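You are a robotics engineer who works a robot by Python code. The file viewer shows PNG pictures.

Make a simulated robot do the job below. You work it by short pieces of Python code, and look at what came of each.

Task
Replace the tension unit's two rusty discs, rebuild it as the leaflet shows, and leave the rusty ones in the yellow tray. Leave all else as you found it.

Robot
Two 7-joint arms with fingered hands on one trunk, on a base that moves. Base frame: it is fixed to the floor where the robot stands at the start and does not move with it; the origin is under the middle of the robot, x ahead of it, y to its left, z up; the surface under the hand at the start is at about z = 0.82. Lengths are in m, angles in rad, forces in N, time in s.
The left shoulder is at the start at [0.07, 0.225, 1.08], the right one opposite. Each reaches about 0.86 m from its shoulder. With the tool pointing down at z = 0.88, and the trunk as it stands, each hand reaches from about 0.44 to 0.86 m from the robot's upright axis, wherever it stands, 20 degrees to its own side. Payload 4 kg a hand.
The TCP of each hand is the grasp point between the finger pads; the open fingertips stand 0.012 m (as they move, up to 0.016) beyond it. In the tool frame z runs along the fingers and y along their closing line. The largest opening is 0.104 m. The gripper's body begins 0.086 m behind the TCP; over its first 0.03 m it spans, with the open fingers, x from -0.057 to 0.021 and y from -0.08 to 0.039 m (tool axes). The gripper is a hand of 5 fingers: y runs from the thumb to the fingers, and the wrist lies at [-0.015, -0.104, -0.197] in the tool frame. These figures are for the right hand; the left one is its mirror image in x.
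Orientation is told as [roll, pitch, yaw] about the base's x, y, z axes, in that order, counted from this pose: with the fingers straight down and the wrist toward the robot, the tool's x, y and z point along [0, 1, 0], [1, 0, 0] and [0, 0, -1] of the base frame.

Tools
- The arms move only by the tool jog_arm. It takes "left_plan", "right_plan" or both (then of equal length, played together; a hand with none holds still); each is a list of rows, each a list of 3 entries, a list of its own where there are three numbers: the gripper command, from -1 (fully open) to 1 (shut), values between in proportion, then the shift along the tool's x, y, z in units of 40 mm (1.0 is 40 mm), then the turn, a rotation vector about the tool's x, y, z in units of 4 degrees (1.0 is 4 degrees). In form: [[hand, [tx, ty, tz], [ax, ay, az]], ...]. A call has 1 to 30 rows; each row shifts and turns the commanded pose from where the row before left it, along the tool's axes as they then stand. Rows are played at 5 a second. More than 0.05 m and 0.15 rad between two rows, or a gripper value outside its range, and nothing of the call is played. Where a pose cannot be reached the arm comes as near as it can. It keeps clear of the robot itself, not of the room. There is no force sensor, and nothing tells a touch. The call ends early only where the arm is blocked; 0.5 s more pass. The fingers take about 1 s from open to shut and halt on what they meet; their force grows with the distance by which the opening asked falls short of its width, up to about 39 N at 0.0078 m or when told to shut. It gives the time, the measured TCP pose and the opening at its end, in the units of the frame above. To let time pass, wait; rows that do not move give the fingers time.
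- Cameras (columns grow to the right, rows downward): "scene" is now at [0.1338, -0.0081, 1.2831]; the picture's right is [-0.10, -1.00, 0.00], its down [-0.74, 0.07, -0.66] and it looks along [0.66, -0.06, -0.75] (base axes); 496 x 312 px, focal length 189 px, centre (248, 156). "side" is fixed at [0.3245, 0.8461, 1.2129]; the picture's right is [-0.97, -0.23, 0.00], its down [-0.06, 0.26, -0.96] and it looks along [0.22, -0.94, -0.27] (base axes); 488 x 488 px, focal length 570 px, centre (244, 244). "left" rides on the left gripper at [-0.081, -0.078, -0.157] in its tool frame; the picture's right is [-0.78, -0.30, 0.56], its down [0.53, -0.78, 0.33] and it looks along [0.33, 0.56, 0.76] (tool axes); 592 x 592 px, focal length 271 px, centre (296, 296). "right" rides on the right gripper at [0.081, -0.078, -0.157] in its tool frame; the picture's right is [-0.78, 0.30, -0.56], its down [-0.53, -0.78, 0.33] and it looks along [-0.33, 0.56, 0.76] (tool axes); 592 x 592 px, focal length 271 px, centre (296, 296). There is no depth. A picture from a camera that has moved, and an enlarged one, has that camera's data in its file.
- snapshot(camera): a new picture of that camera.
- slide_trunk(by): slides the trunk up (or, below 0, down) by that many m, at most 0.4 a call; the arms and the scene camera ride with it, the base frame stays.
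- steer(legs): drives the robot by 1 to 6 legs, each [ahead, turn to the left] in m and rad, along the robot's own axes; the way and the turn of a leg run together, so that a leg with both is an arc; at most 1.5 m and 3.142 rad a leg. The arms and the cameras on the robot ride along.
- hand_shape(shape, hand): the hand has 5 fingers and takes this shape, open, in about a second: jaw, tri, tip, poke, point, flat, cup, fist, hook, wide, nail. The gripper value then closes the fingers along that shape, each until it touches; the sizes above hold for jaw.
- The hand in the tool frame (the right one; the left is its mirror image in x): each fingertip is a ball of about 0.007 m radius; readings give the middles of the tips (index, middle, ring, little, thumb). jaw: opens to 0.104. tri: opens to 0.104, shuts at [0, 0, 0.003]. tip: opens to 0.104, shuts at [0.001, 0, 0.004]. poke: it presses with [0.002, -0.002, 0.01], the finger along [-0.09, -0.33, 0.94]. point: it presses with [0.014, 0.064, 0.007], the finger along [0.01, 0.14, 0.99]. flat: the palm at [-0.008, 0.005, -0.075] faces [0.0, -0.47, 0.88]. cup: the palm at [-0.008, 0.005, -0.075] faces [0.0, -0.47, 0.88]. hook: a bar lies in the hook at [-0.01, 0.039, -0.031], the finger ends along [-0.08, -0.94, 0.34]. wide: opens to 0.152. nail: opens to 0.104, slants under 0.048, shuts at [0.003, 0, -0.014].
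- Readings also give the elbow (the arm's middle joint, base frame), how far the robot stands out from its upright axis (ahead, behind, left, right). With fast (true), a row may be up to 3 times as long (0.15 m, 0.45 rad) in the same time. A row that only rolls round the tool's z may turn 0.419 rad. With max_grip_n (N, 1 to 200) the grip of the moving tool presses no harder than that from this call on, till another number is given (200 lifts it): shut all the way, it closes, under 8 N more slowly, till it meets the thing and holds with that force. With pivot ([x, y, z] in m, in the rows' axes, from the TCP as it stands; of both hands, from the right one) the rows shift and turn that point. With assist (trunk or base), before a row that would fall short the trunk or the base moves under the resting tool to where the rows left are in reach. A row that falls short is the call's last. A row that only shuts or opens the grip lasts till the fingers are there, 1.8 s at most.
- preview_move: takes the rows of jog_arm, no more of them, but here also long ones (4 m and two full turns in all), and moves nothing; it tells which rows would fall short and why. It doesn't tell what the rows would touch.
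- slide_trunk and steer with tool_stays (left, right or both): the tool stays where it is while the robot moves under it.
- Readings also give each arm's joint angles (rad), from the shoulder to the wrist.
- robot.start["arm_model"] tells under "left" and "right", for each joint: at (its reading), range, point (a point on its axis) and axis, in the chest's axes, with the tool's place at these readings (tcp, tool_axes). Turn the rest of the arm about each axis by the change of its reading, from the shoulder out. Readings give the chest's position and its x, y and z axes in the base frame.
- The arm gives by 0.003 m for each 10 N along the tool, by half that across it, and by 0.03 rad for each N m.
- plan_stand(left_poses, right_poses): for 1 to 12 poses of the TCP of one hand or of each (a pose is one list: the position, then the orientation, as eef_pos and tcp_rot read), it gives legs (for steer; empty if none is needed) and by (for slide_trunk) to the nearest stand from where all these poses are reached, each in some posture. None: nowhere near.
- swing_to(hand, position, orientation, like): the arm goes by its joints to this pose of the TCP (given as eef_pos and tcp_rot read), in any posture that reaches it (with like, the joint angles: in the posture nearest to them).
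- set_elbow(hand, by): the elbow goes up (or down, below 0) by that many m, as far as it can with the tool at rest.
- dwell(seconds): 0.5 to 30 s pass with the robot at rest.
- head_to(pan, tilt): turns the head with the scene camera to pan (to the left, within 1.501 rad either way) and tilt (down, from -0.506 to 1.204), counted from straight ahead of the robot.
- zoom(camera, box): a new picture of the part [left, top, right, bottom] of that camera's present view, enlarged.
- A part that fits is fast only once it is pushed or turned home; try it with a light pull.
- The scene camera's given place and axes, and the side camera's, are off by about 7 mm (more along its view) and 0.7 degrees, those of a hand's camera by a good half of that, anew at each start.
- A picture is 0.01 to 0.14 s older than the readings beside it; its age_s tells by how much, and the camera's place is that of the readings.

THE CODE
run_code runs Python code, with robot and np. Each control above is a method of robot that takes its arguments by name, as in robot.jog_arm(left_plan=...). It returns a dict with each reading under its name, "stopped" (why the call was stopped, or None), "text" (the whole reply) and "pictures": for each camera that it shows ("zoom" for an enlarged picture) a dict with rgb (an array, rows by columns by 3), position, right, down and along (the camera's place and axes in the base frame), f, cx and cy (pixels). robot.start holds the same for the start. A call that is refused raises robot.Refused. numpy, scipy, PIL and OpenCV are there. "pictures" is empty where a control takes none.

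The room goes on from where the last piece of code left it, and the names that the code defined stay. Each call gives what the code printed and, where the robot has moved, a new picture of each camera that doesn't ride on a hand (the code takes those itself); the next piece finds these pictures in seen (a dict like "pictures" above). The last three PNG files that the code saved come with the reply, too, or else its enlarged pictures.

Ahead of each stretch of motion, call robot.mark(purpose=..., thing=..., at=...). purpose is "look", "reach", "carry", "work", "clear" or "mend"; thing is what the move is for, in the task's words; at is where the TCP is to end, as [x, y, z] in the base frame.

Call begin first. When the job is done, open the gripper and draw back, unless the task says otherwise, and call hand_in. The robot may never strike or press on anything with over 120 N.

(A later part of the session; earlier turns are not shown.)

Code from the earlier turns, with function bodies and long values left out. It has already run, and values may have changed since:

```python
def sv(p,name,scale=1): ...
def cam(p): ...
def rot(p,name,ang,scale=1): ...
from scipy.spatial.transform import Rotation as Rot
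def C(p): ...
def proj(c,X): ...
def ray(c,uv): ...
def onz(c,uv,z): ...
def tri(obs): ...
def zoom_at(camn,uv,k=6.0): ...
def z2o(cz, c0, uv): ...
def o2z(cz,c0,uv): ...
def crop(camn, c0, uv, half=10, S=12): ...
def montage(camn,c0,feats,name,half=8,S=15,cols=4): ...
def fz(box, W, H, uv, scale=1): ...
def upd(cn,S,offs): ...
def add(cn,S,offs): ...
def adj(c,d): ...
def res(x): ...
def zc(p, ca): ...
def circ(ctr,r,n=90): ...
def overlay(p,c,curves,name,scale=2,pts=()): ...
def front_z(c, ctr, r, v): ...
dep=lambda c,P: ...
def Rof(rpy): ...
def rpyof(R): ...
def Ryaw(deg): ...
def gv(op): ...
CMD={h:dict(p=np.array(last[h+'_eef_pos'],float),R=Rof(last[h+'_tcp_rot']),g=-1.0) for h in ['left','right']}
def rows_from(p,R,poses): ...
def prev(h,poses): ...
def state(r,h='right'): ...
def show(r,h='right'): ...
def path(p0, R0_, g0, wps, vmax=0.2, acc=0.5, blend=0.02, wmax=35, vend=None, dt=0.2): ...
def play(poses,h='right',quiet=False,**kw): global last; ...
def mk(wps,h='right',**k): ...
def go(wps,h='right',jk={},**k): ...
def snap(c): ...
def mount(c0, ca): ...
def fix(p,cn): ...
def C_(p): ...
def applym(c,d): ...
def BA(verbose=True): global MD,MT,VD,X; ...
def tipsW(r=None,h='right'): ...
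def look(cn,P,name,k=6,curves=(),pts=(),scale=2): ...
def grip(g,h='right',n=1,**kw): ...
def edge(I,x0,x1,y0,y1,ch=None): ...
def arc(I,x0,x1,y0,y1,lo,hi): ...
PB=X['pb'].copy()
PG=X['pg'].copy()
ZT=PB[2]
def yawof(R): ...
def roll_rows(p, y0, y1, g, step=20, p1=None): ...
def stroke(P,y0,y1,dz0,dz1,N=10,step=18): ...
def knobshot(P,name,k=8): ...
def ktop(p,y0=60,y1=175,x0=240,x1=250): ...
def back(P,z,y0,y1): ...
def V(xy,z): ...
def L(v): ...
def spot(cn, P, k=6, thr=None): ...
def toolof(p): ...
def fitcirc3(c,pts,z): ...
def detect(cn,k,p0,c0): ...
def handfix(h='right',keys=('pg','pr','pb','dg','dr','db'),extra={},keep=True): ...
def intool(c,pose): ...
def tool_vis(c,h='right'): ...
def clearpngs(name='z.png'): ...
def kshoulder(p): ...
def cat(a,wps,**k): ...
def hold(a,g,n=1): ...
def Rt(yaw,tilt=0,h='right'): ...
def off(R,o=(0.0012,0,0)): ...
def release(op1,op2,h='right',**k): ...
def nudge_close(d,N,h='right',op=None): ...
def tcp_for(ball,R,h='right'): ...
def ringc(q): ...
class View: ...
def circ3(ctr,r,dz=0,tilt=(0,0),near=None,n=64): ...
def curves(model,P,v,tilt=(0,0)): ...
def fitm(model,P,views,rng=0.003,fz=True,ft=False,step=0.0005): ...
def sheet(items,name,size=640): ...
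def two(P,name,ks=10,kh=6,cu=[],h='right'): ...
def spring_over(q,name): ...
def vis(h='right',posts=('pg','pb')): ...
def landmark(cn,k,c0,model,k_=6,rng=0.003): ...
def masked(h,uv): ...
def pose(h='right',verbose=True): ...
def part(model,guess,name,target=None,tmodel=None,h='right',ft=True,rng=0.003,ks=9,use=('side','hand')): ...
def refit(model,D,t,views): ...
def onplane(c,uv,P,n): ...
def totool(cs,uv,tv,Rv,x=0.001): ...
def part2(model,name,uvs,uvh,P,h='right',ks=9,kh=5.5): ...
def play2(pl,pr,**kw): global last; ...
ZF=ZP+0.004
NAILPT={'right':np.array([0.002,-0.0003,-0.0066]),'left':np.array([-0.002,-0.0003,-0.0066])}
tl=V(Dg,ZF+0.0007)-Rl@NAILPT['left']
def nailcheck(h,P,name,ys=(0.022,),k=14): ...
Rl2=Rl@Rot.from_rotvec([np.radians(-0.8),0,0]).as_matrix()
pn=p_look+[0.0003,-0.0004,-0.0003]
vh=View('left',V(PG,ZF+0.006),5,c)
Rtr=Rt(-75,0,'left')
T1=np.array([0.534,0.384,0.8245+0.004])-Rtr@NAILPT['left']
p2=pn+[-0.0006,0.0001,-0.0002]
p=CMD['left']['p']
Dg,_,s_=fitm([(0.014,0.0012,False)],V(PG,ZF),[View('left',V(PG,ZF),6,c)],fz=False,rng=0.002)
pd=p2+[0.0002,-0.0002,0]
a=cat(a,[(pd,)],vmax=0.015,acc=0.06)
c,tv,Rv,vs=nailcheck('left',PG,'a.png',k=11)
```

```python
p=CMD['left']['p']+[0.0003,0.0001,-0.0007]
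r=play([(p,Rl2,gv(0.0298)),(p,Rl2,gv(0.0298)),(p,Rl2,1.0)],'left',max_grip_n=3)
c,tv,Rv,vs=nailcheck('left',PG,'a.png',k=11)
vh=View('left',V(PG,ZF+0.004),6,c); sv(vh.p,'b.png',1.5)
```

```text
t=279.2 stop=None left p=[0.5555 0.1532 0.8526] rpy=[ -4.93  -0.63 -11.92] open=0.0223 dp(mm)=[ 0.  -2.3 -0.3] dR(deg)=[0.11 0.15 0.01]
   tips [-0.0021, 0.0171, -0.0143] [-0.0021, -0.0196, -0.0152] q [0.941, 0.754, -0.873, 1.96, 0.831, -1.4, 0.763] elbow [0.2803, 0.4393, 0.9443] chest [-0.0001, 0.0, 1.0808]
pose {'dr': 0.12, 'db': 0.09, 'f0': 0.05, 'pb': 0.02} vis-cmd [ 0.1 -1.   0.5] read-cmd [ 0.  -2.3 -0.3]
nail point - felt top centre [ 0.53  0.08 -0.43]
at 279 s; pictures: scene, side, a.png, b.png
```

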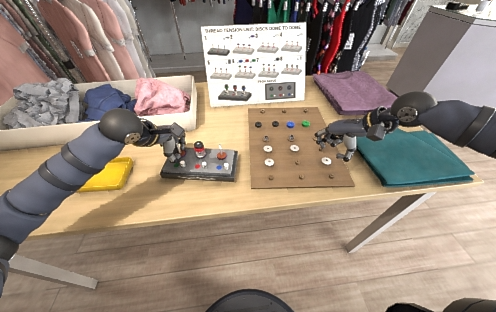

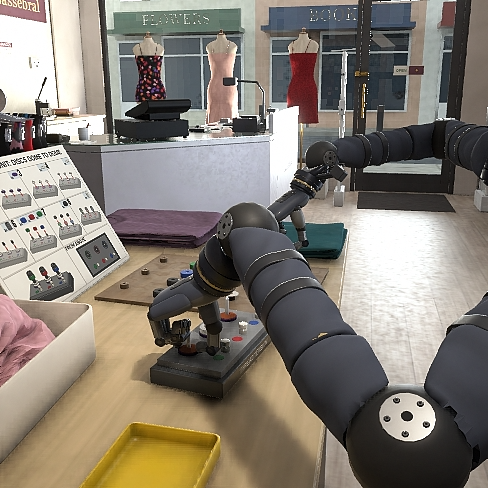

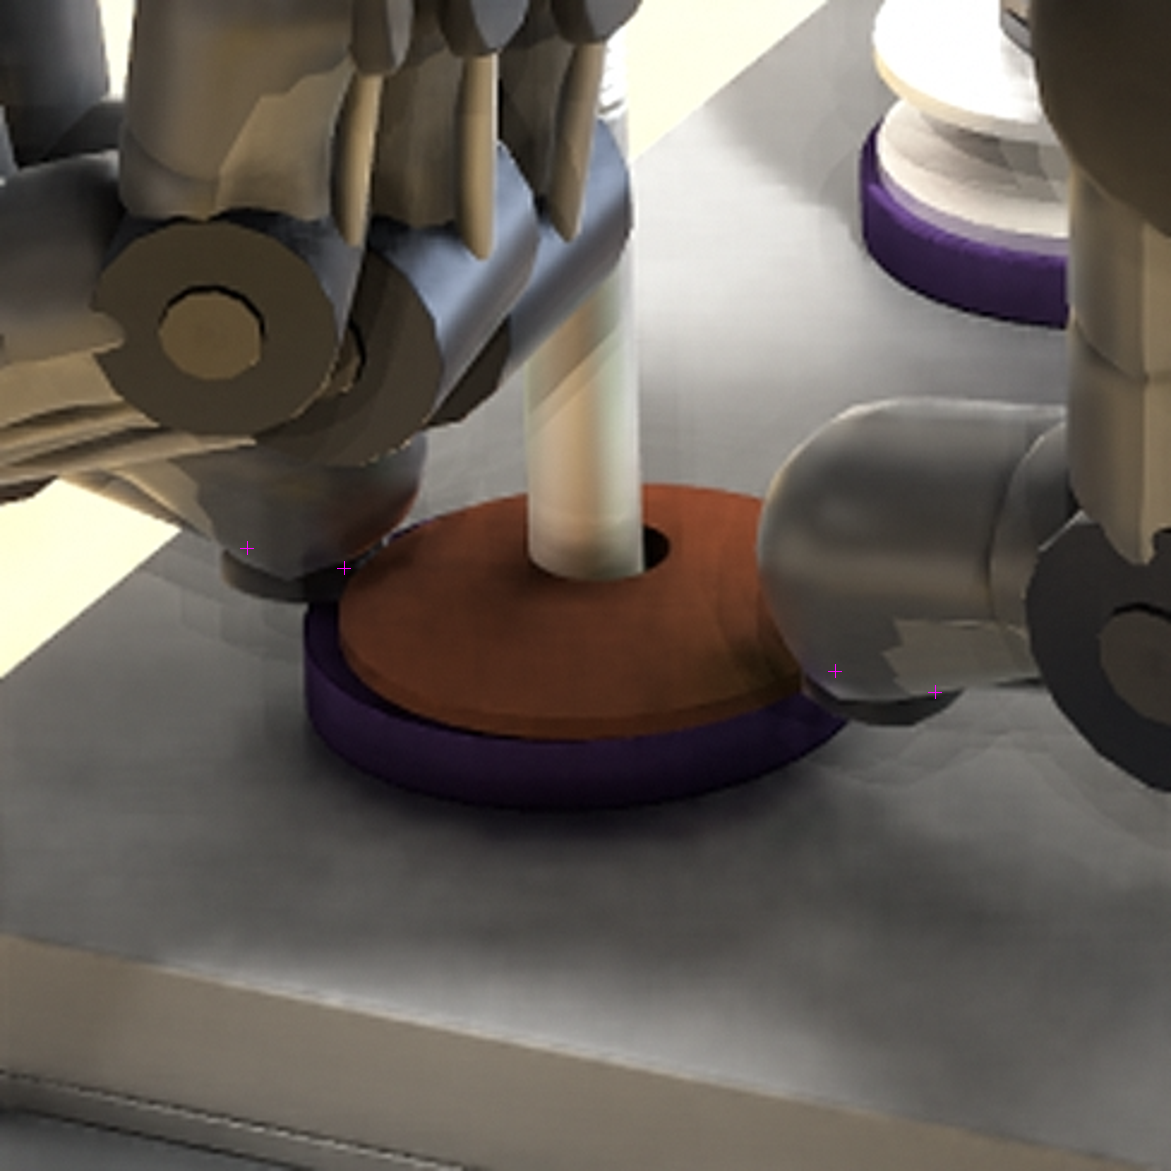

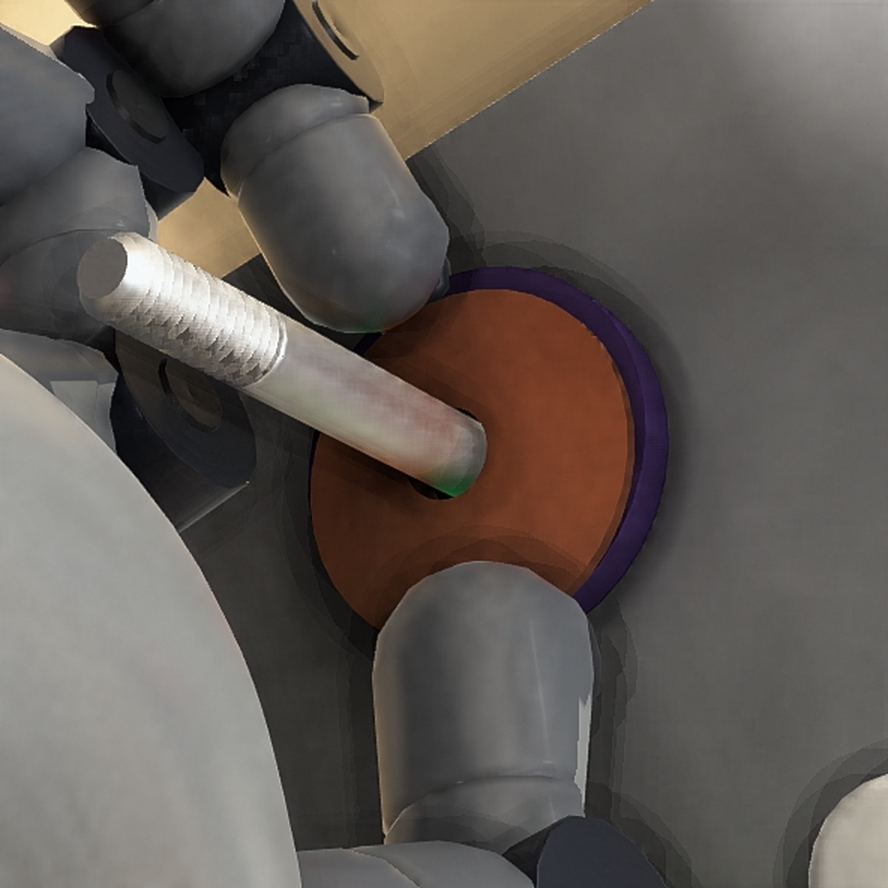

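```python
p=CMD['left']['p']; piv=np.array([-0.0006,-0.0135,-0.0066]); Rl3=Rl2@Rot.from_rotvec([np.radians(2.0),0,0]).as_matrix()
p3=p+Rl2@piv-Rl3@piv-[0,0,0.0002]
r=go([(p3,Rl3)],'left',vmax=0.005,acc=0.05,wmax=5)
r=grip(1.0,'left',max_grip_n=8)
c,tv,Rv,vs=nailcheck('left',PG,'a.png',k=11)
vh=View('left',V(PG,ZF+0.004),6,c); sv(vh.p,'b.png',1.5)
```

```text
t=280.1 stop=None left p=[0.5552 0.153  0.8526] rpy=[ -5.27   1.15 -11.86] open=0.0224 dp(mm)=[-0.1 -2.5  0.4] dR(deg)=[-0.27  0.01  0.25]
   tips [-0.0021, 0.0171, -0.0143] [-0.0021, -0.0193, -0.015] q [0.955, 0.742, -0.873, 1.937, 0.859, -1.422, 0.752] elbow [0.2836, 0.4366, 0.9428] chest [-0.0001, 0.0001, 1.0808]
t=280.7 stop=None left p=[0.5551 0.153  0.8527] rpy=[ -5.16   1.32 -11.92] open=0.0214 dp(mm)=[-0.2 -2.5  0.5] dR(deg)=[-0.13  0.15  0.19]
   tips [-0.0021, 0.0171, -0.0143] [-0.0021, -0.0193, -0.015] q [0.955, 0.742, -0.873, 1.937, 0.86, -1.424, 0.752] elbow [0.2836, 0.4366, 0.9428] chest [-0.0002, 0.0001, 1.0808]
pose {'dr': 0.14, 'db': 0.09, 'pb': 0.04} vis-cmd [-0.  -1.2  1.2] read-cmd [-0.2 -2.5  0.5]
nail point - felt top centre [ 0.41 -0.12 -0.47]
at 281 s; pictures: scene, side, a.png, b.png
```

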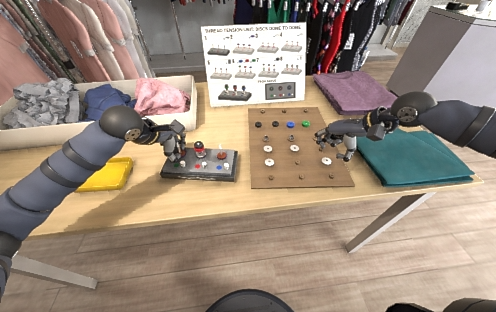

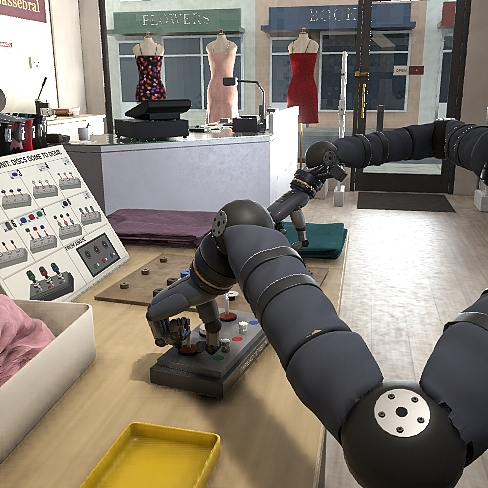

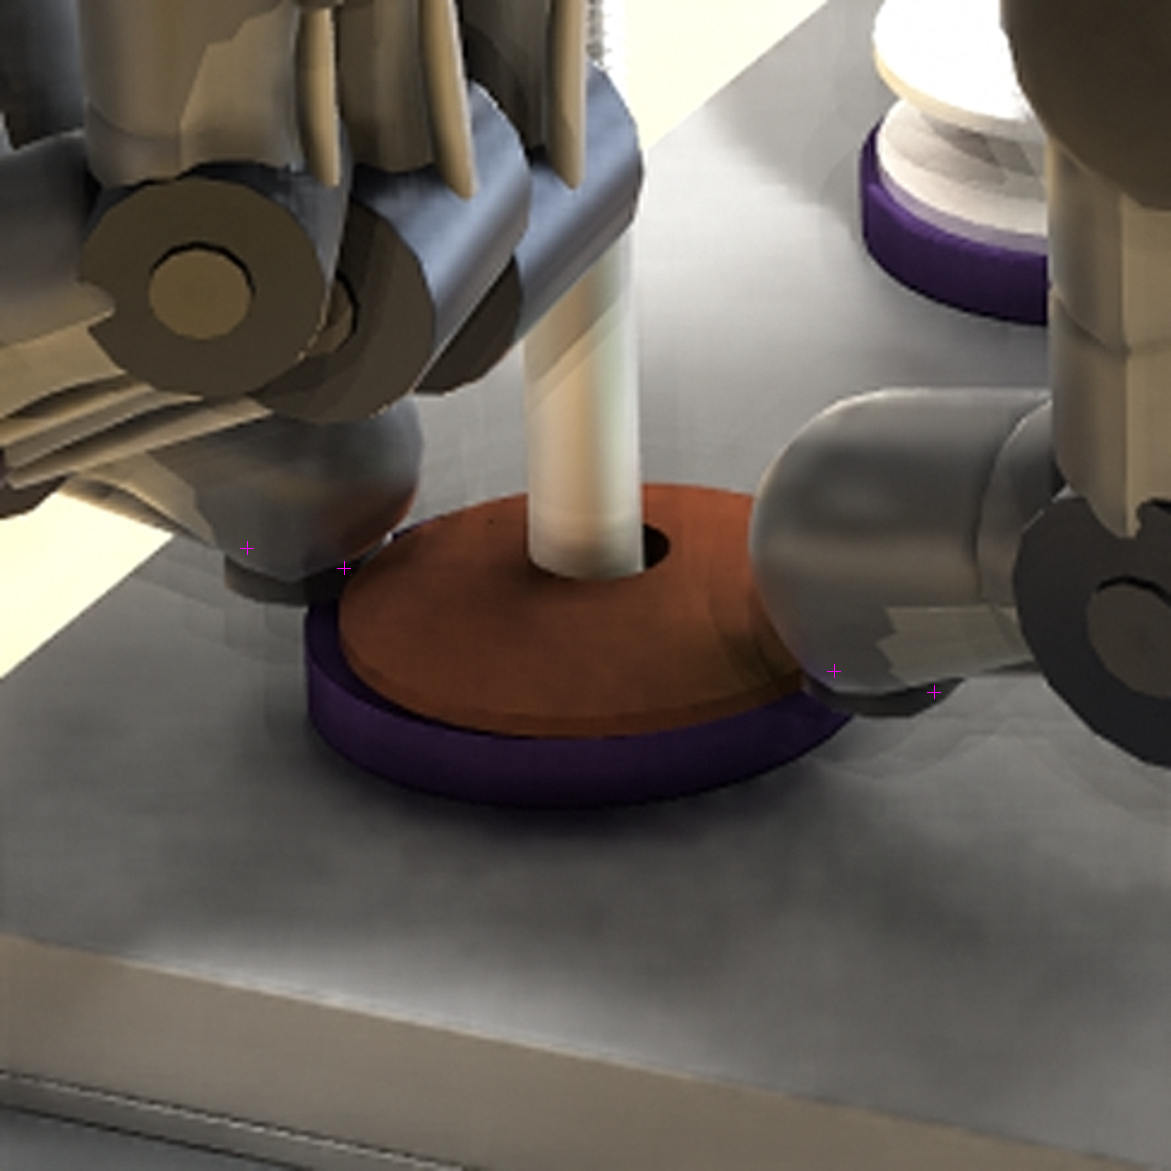

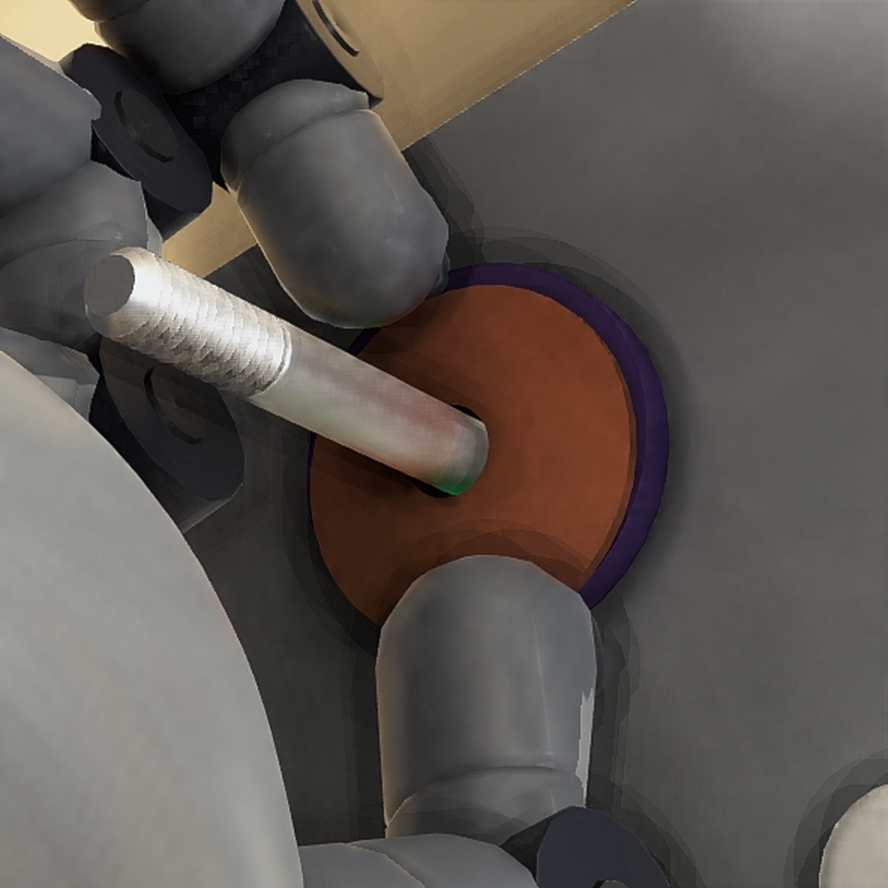

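```python
robot.mark(purpose='carry',thing="green post's rusty disc to the yellow tray",at=[0.535,0.385,0.826])
e=Rl3[:,1].copy(); e[2]=0
p=CMD['left']['p']+e*0.0005
r=go([(p+[0,0,0.0015],),(p+[0,0,0.007],)],'left',vmax=0.012,acc=0.06)
c,tv,Rv,vs=nailcheck('left',PG,'a.png',k=11)
M_LD=[(0.014,0.0012,False),(0.0036,0.004,False)]
vh=View('left',V(PG,ZF+0.006),6,c)
D,t,s_=fitm(M_LD,V(PG,ZF+0.0055),[vs,vh],step=0.0005,rng=0.0025,ft=True); print(np.round((D-V(PG,ZF))*1000,2),np.degrees(t),s_)
sheet([(v,curves(M_LD,D,v,t),[]) for v in (vs,vh)],'b.png')
```

```text
t=282.0 stop=None left p=[0.5551 0.154  0.8584] rpy=[ -5.16   1.38 -11.97] open=0.0205 dp(mm)=[-0.6 -1.4 -0.8] dR(deg)=[-0.11  0.21  0.13]
   tips [-0.0023, 0.0183, -0.013] [-0.0027, -0.0193, -0.0144] q [0.967, 0.74, -0.869, 1.937, 0.871, -1.438, 0.75] elbow [0.2855, 0.4356, 0.9485] chest [-0.0, 0.0001, 1.0808]
pose {'dr': 0.17, 'db': 0.06, 'f0': 0.02, 'pb': 0.05} vis-cmd [-0.6 -1.4 -0.1] read-cmd [-0.6 -1.4 -0.8]
nail point - felt top centre [ 0.35 -0.45  5.26]
[-0.53 -0.39  5.25] [1.26290593 3.71196656] 0.6297482024807912
at 282 s; pictures: scene, side, a.png, b.png
```

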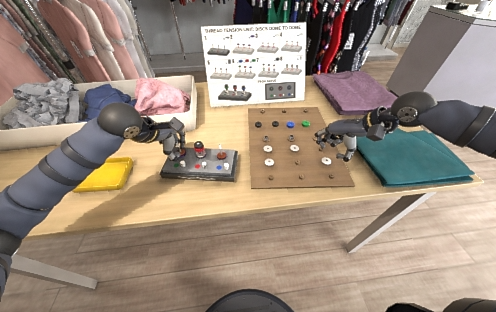

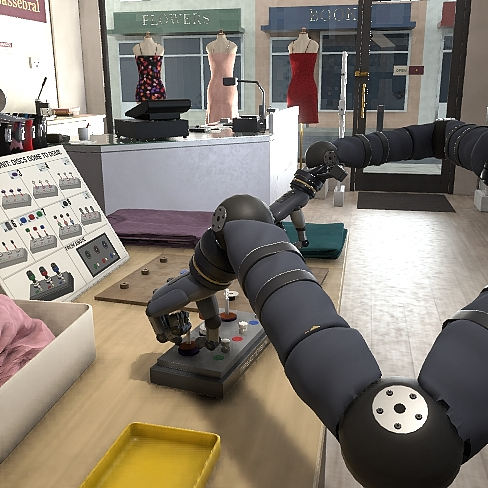

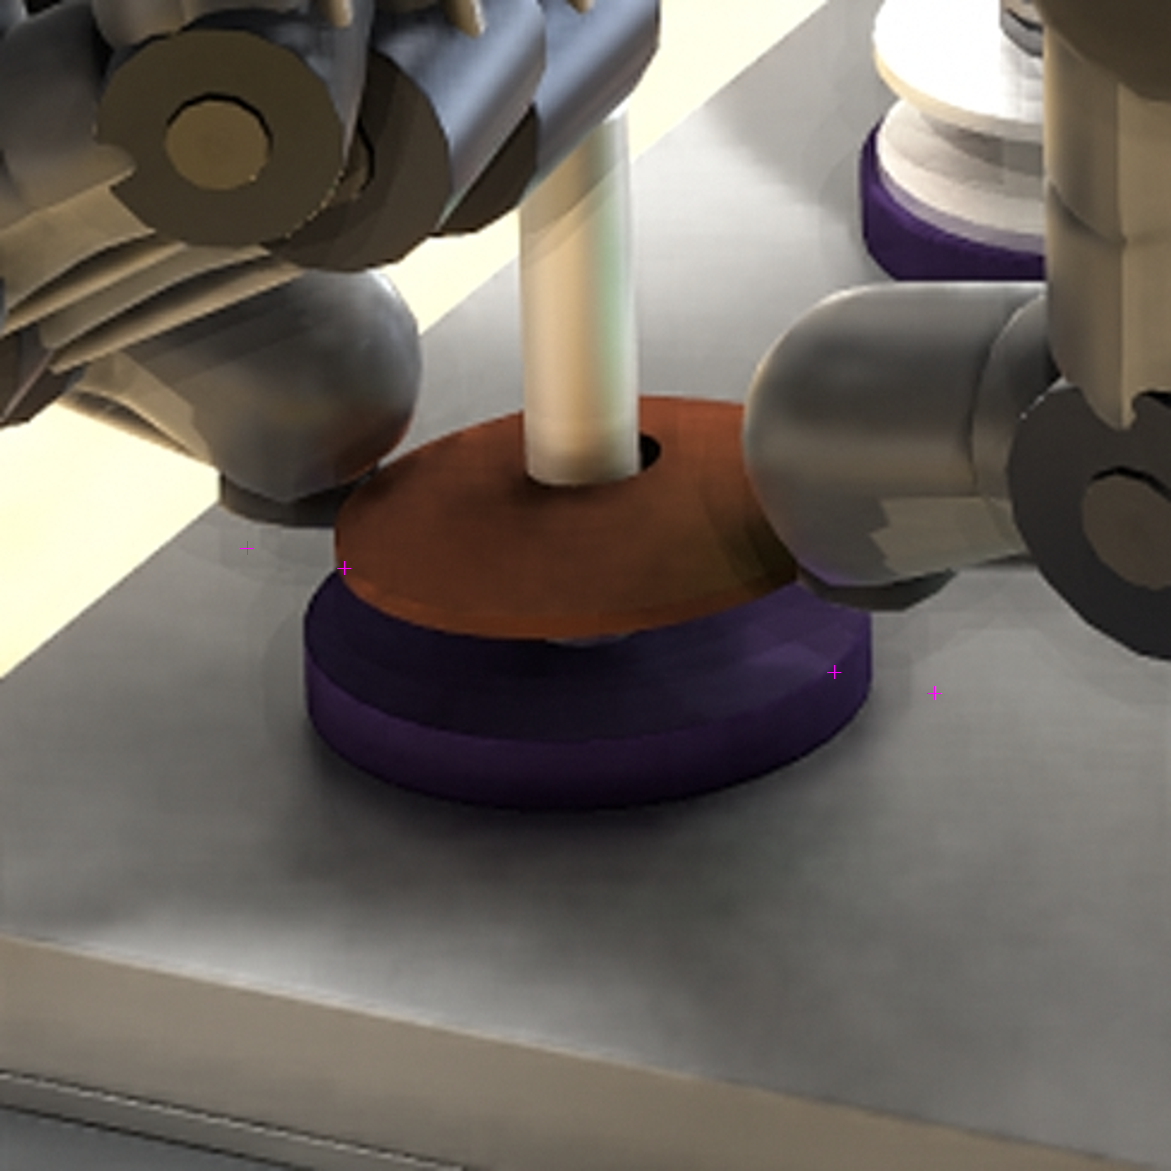

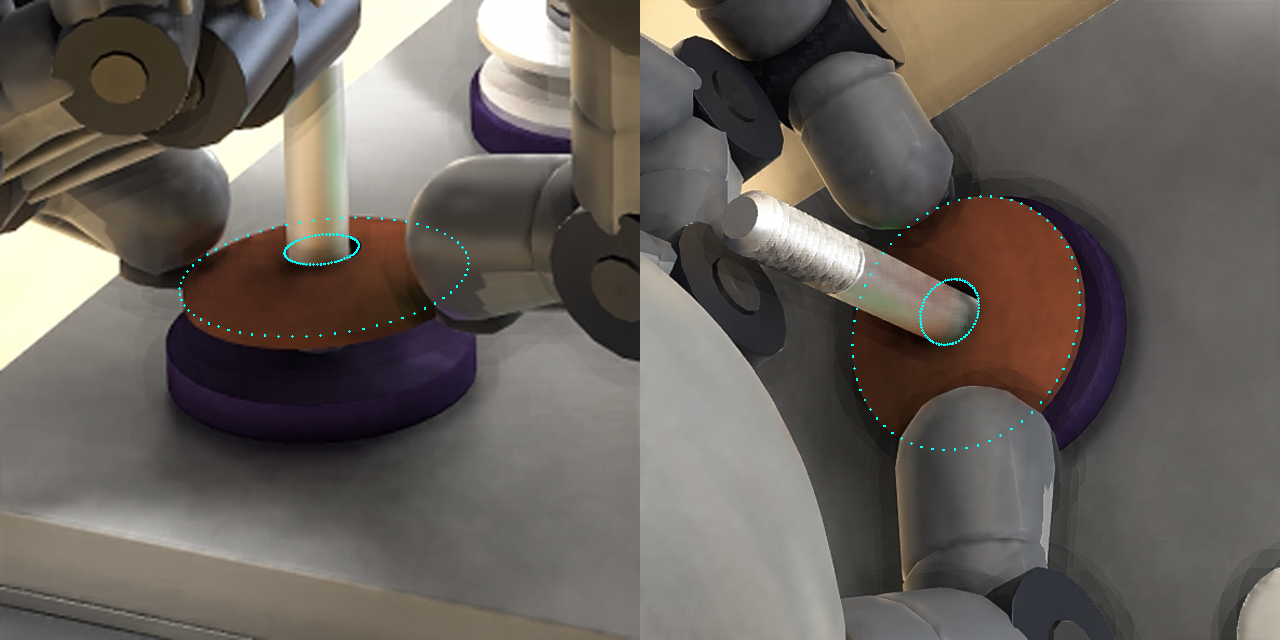

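```python
p=CMD['left']['p']+[0.0006,0.0004,0]
r=go([(p+[0,0,0.002],),(p+[0,0,0.019],)],'left',vmax=0.025,acc=0.1)
D,t,DT=part(M_LD,V(PG,ZF+0.0243),'a.png',V(PG,ZF),h='left',rng=0.0024,ks=11)
```

```text
t=283.5 stop=None left p=[0.5556 0.153  0.8772] rpy=[ -5.16   1.38 -11.92] open=0.0212 dp(mm)=[-0.7 -2.8 -1. ] dR(deg)=[-0.11  0.21  0.19]
   tips [-0.0026, 0.0176, -0.0131] [-0.0015, -0.0187, -0.0149] q [1.002, 0.733, -0.853, 1.936, 0.901, -1.475, 0.749] elbow [0.2929, 0.4334, 0.9569] chest [-0.0002, 0.0, 1.0808]
pose {'dg': 0.21, 'dr': 0.11, 'db': 0.15, 'pr': 0.26, 'f0': 0.06, 'pb': 0.06} vis-cmd [-0.4 -1.7 -1. ] read-cmd [-0.7 -2.8 -1. ]
part [0.5555 0.1536 0.8836] tilt [1.  2.7] score 0.68 in tool [-1.15 -0.47 -6.24] vs target [-0.14 -0.67 23.65]
at 284 s; pictures: scene, side, a.png
```

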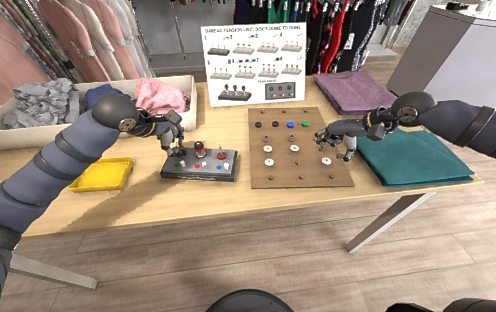

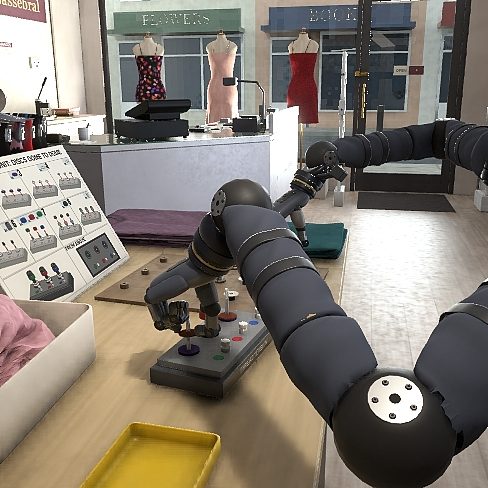

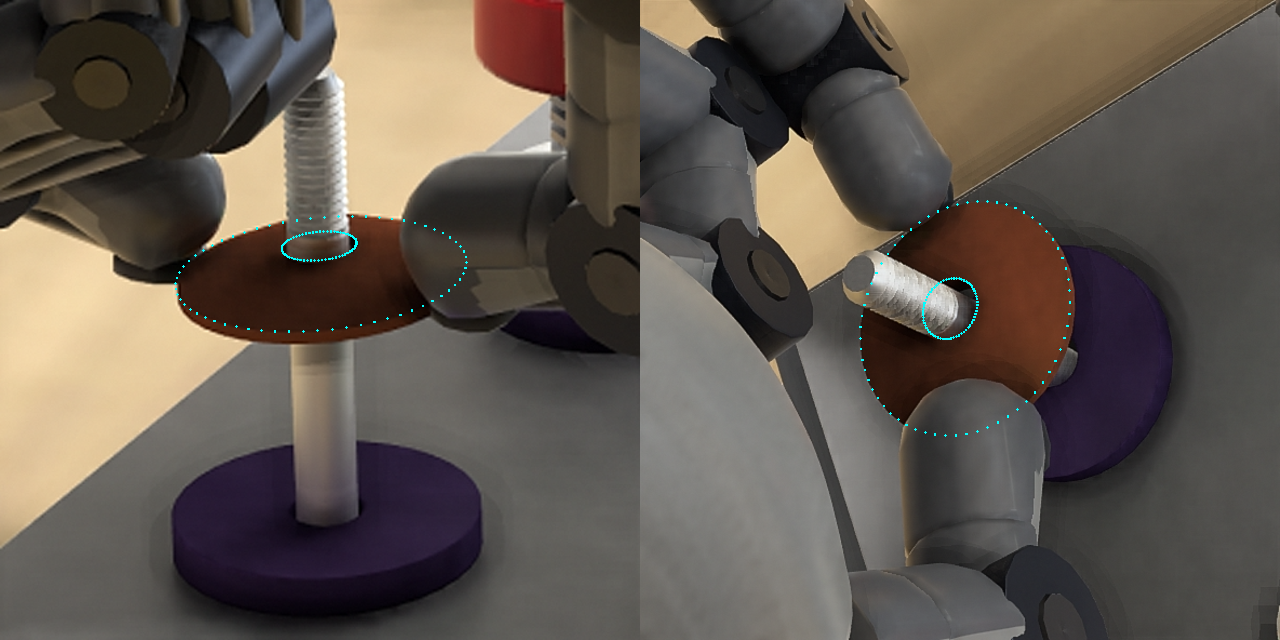

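```python
p=CMD['left']['p']+[0.0001,0.0007,0]
r=go([(p+[0,0,0.001],),(p+[0,0,0.031],)],'left',vmax=0.025,acc=0.1)
D,t,DT=part(M_LD,V(PG,ZF+0.0545),'a.png',V(PG,ZF),h='left',rng=0.0024,ks=11)
```

```text
t=285.4 stop=None left p=[0.5547 0.1542 0.9078] rpy=[ -5.16   1.38 -11.92] open=0.0212 dp(mm)=[-1.7 -2.3 -1.4] dR(deg)=[-0.11  0.21  0.19]
   tips [-0.0026, 0.0176, -0.0131] [-0.0015, -0.0187, -0.0149] q [1.063, 0.721, -0.827, 1.937, 0.948, -1.541, 0.749] elbow [0.301, 0.4275, 0.9656] chest [-0.0003, 0.0, 1.0808]
pose {'dg': 0.2, 'dr': 0.13, 'db': 0.16, 'pr': 0.1, 'f0': 0.05, 'pb': 0.08} vis-cmd [-1.3 -1.7 -0.3] read-cmd [-1.7 -2.3 -1.4]
part [0.5547 0.1543 0.9149] tilt [-0.3  2.8] score 0.73 in tool [-1.14 -0.52 -5.93] vs target [-9.700e-01  3.000e-02  5.502e+01]
at 285 s; pictures: scene, side, a.png
```

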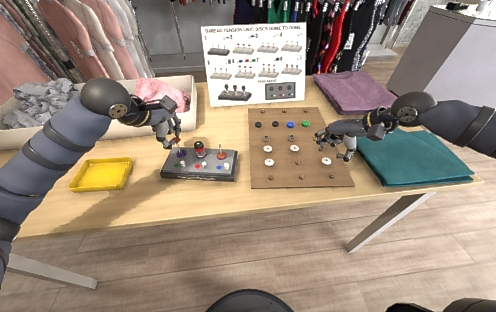

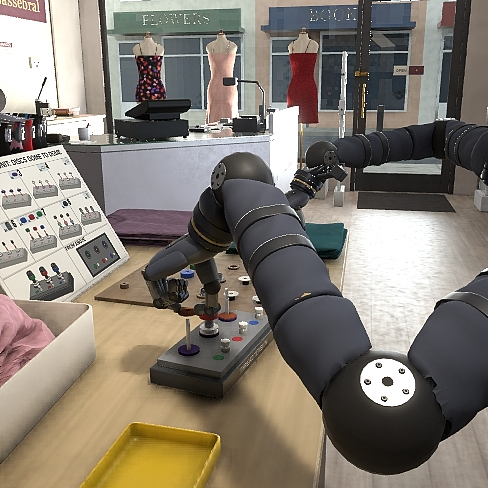

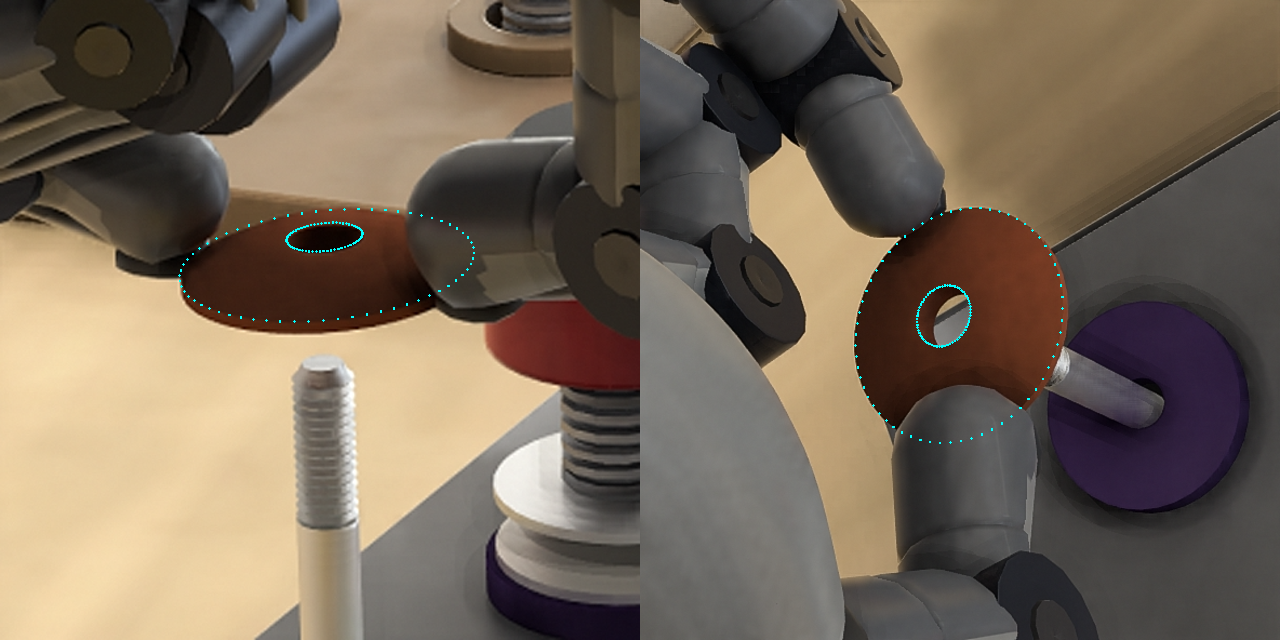

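```python
a=mk([(V(PG+[-0.003,0.03,0],0.915),Rt(-18,4,'left')),(V(T1+[0,-0.03,0],0.885),Rt(-68,0,'left')),(V(T1,0.86),Rtr),(T1+[0,0,0.006],Rtr)],'left',vmax=0.14,acc=0.2,wmax=35)
a=cat(a,[(T1+[0,0,0.001],)],vmax=0.02,acc=0.1)
r=play(a,'left')
_=look('side',T1+[0,0,0.02],'a.png',3.5)
_=look('left',T1,'b.png',2.2,scale=1.5)
```

```text
t=289.5 stop=None left p=[0.5343 0.3827 0.8237] rpy=[ 6.000e-02  0.000e+00 -7.506e+01] open=0.0213 dp(mm)=[-0.1 -2.1  0.2] dR(deg)=[ 0.01 -0.06 -0.06]
   tips [-0.0027, 0.0175, -0.0139] [-0.0015, -0.0187, -0.0149] q [0.845, 1.031, -0.635, 1.342, 1.759, -1.504, -1.171] elbow [0.2138, 0.5046, 0.9721] chest [-0.0004, 0.0001, 1.0805]
at 289 s; pictures: scene, side, a.png, b.png
```

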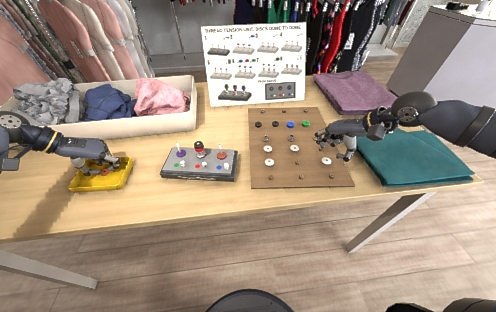

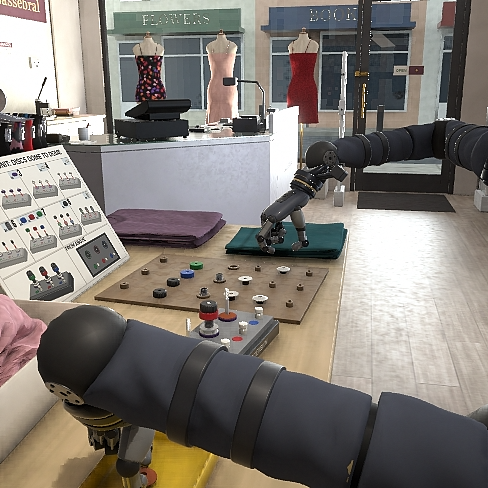

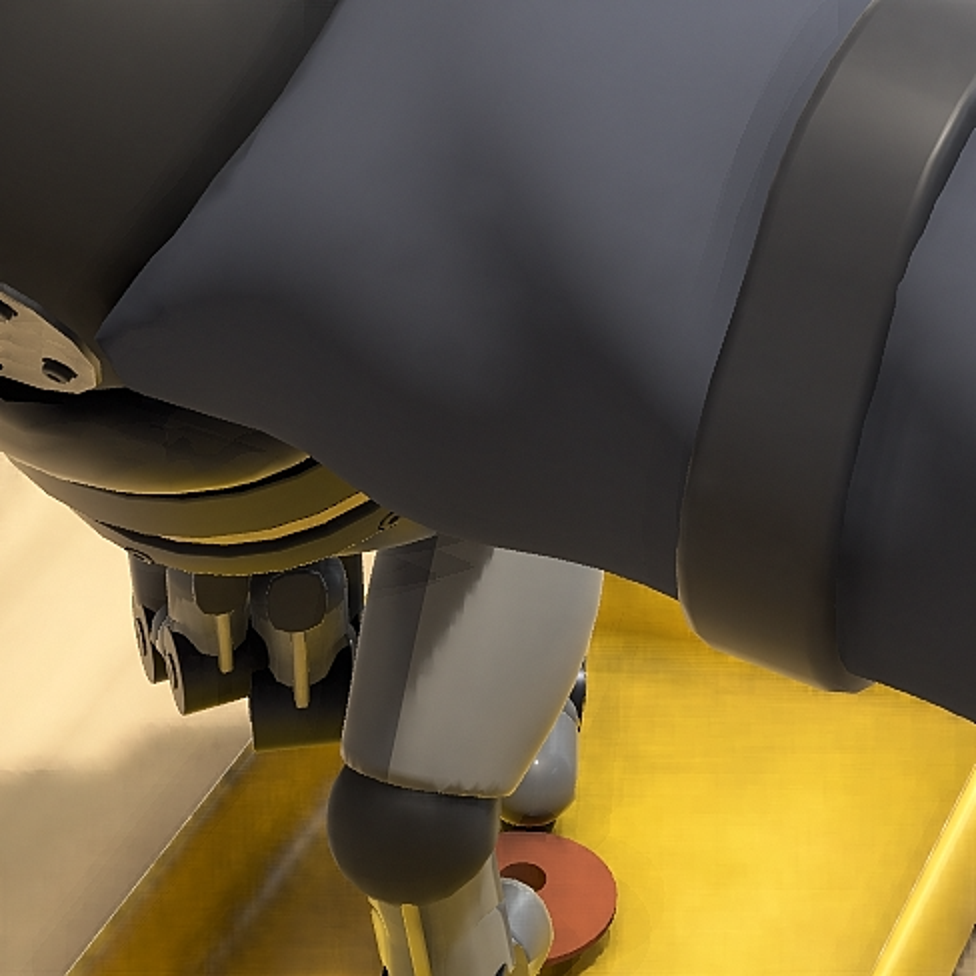

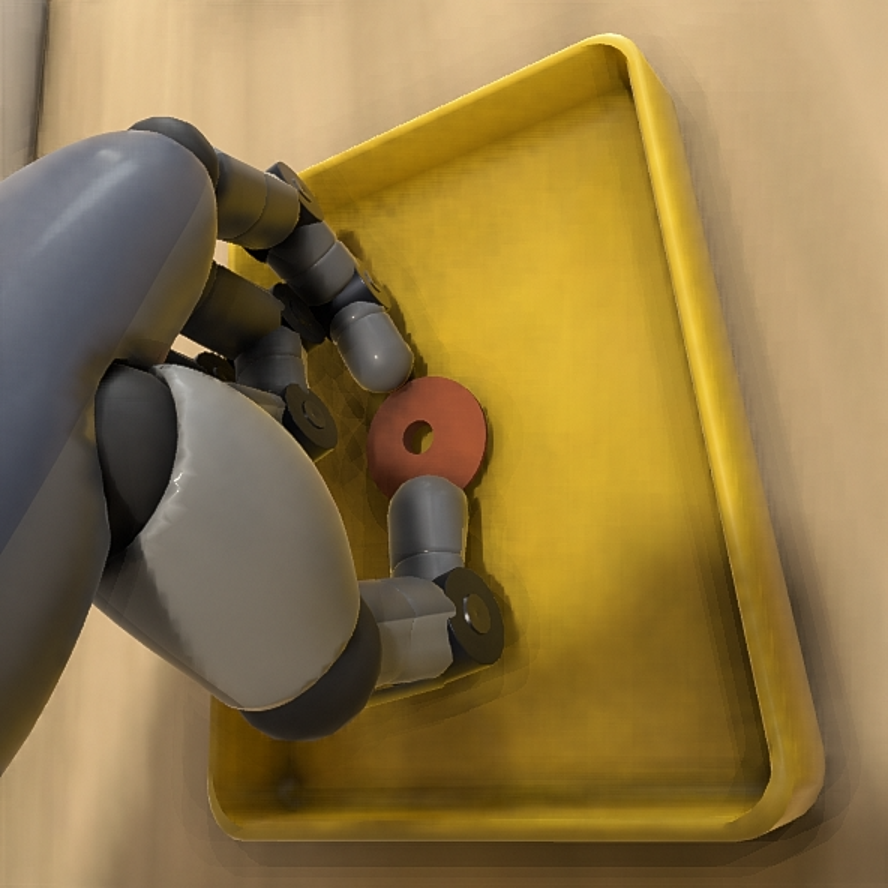

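```python
p=CMD['left']['p']-[0,0,0.003]
r=play([(p,Rtr,1.0)]*2,'left',quiet=True); release(0.026,0.034,'left')
Rlb=Rt(-37,5,'left')@Rot.from_rotvec([np.radians(-1.0),0,0]).as_matrix()
DTL=np.array([-0.0010,0.0,-0.0063])
tlb=V(PB,ZF)-Rlb@DTL; cmd=tlb+[0.0004,0.0014,0.0005]
robot.mark(purpose='reach',thing="blue post's rusty disc",at=L(tlb))
a=mk([(V(p,0.885),Rtr),(np.array([0.535,0.28,0.94]),Rt(-62,2,'left')),(V(cmd+[0,0.03,0],0.94),Rlb,gv(0.034)),(V(cmd,0.925),Rlb),(V(cmd,0.900),Rlb,gv(0.030))],'left',vmax=0.2,acc=0.3)
a=hold(a,gv(0.030),1)
print(prev('left',a+[(cmd,Rlb,0)]))
r=play(a,'left')
c,tv,Rv=pose('left'); print(np.round((tv-tlb)*1000,1))
Db,_,s_=fitm([(0.014,0.0012,False)],V(PB,ZF),[View('left',V(PB,ZF),6,c)],fz=False,rng=0.002); print('rusty disc',np.round((Db-V(PB,ZF))*1000,2),s_)
_=look('side',V(PB,0.90),'a.png',5)
_=look('scene',V(PB+[0,0.03,0],0.895),'b.png',6)
_=look('left',V(PB,0.89),'c.png',2.3,scale=1.6)
```

```text
every row is in reach
left fingertips at the last pose, as now bent (base frame): [[0.553, 0.013, 0.868], [0.538, 0.041, 0.9], [0.546, 0.057, 0.907], [0.552, 0.067, 0.913], [0.513, 0.043, 0.868]]
t=294.7 stop=None left p=[0.5354 0.029  0.8982] rpy=[ -4.98  -0.86 -36.78] open=0.0306 dp(mm)=[ 1.6 -0.6 -1.8] dR(deg)=[0.09 0.1  0.13]
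   tips [-0.0023, 0.0223, -0.0142] [-0.0025, -0.023, -0.0139] q [1.129, 0.513, -0.976, 1.876, 1.023, -1.4, 0.532] elbow [0.3415, 0.3701, 0.9618] chest [-0.0001, -0.0002, 1.0807]
pose {'dr': 0.09, 'db': 0.06, 'n0': 0.06, 'n1': 0.06, 'm1': 0.12, 'u2': 0.06, 'r2': 0.14, 'f0': 0.37} vis-cmd [-1.5 -1.8 -0.9] read-cmd [ 1.6 -0.6 -1.8]
[-1.1 -0.4 45.5]
rusty disc [-0.8 -0.3  0. ] 0.7977896353977031
at 295 s; pictures: scene, side, a.png, b.png, c.png
```

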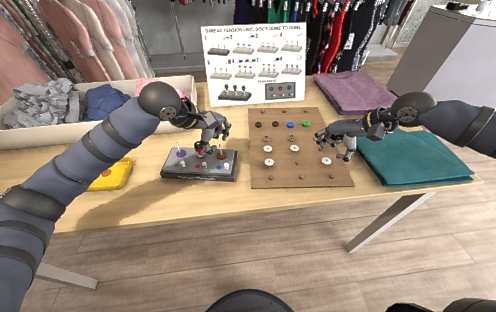

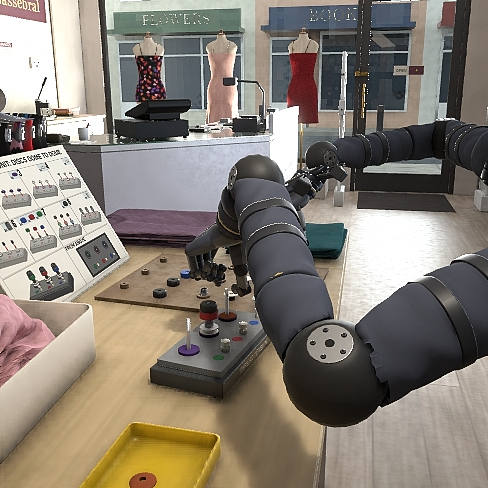

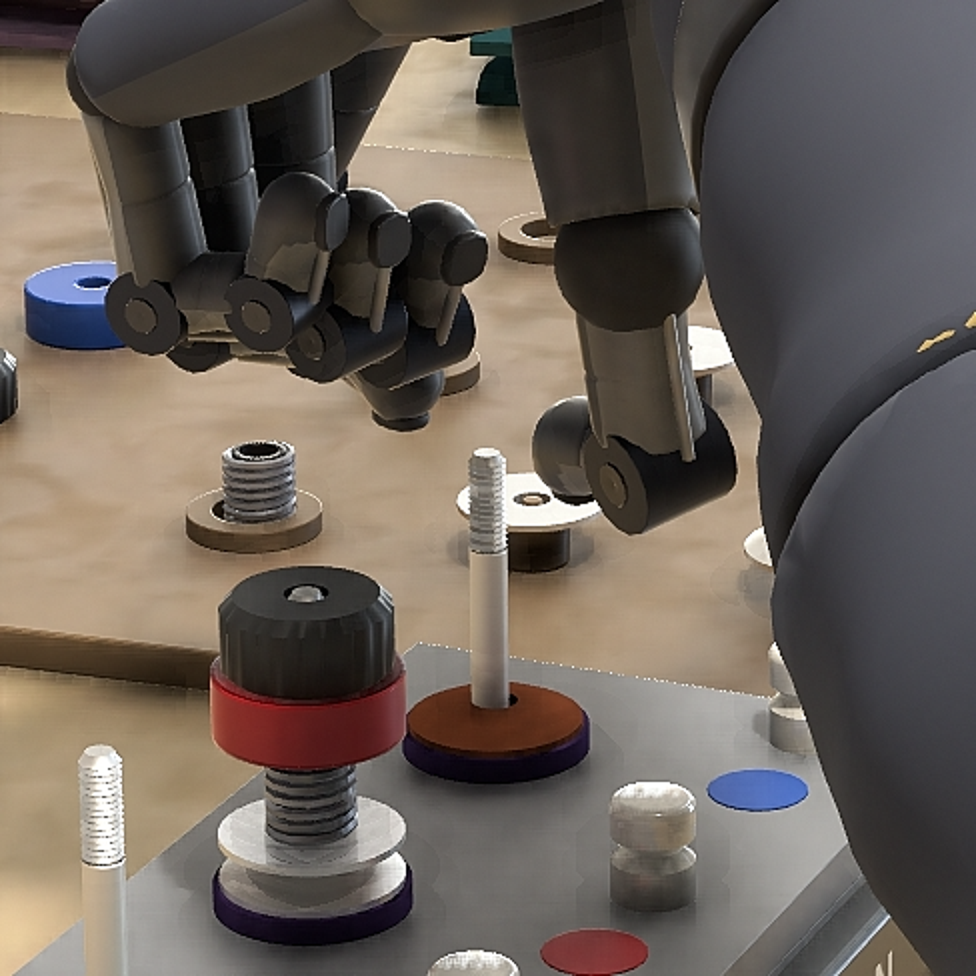

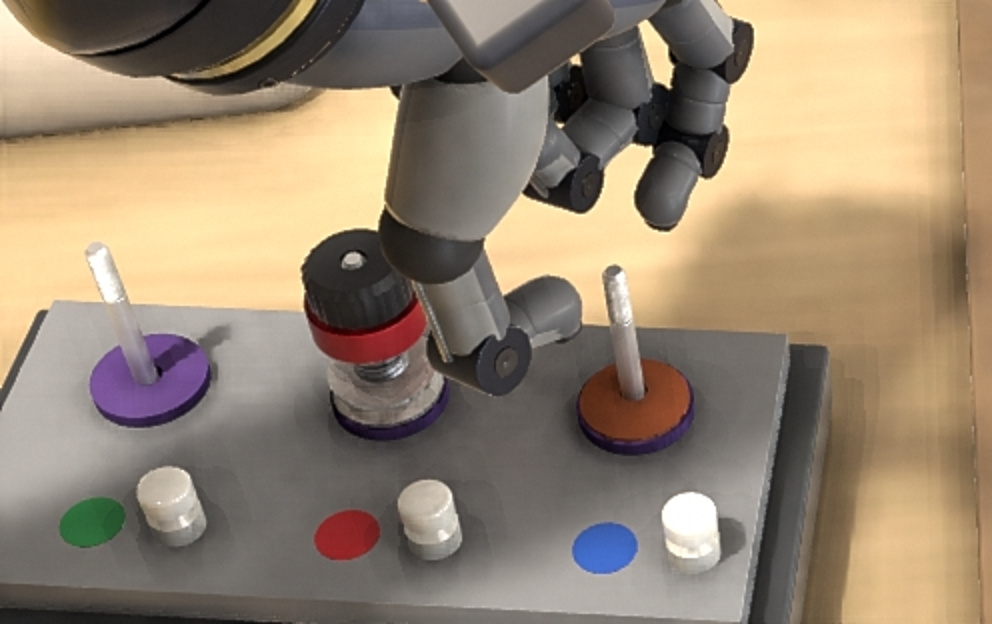

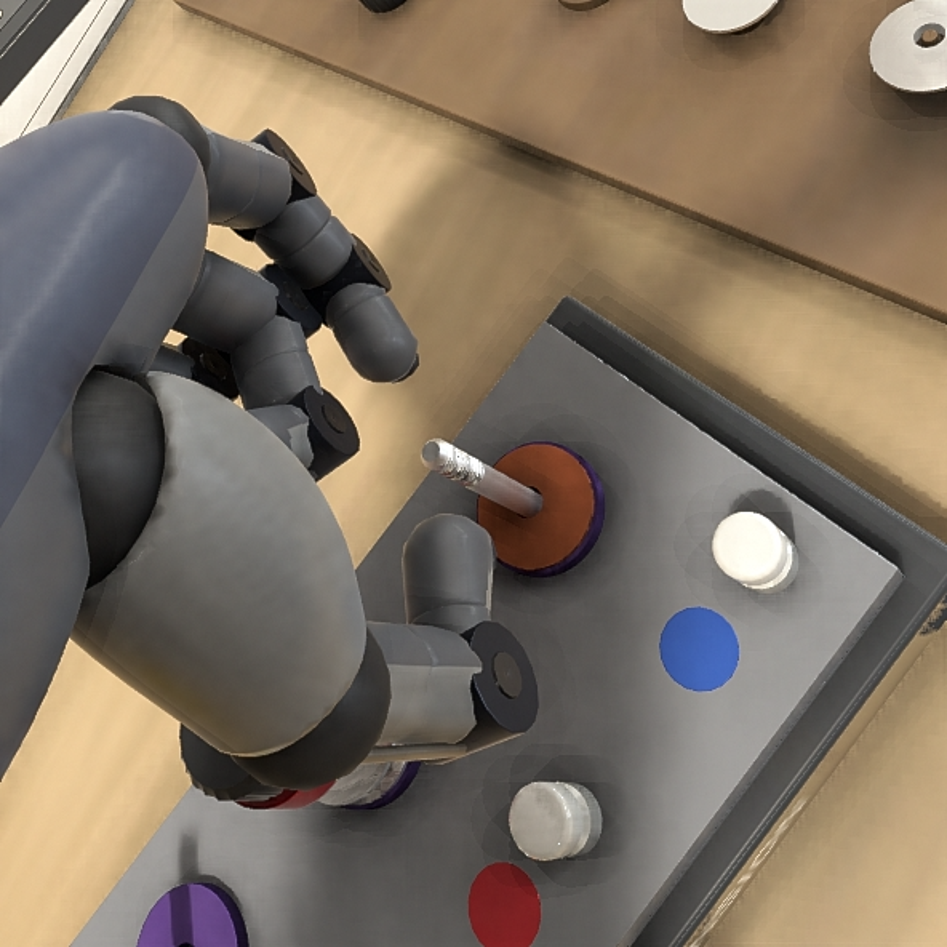

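```python
err=tv-CMD['left']['p']
Pc=V((PB[:2]+Db[:2])/2,ZF)
tlb=Pc+[0,0,-0.0005]-Rlb@NAILPT['left']
cmd=tlb-err+[0,0,0.0006]
a=mk([(V(cmd,0.890),),(V(cmd,0.863),)],'left',vmax=0.04,acc=0.15); a=cat(a,[(cmd,)],vmax=0.015,acc=0.06)
r=play(a,'left')
c,tv,Rv,vs=nailcheck('left',PB,'a.png',k=11)
vh=View('left',V(PB,ZF+0.01),3,c); sv(vh.p,'b.png',1.5)
_=look('scene',V(PB+[0,0.02,0],0.875),'c.png',7)
```

```text
t=297.0 stop=None left p=[0.5341 0.0283 0.8556] rpy=[ -4.98  -0.86 -36.78] open=0.0307 dp(mm)=[ 0.4 -1.7  0.7] dR(deg)=[0.09 0.1  0.13]
   tips [-0.0023, 0.0223, -0.0142] [-0.0025, -0.023, -0.0139] q [1.047, 0.527, -1.011, 1.869, 0.955, -1.323, 0.515] elbow [0.3289, 0.3741, 0.9419] chest [-0.0003, -0.0001, 1.0807]
pose {'dr': 0.11, 'db': 0.12, 'n0': 0.1, 'm1': 0.05, 'u2': 0.04, 'r2': 0.14, 'f0': 0.13} vis-cmd [ 0.  -1.3  0.3] read-cmd [ 0.4 -1.7  0.7]
nail point - felt top centre [1.1  0.36 1.31]
at 297 s; pictures: scene, side, a.png, b.png, c.png
```

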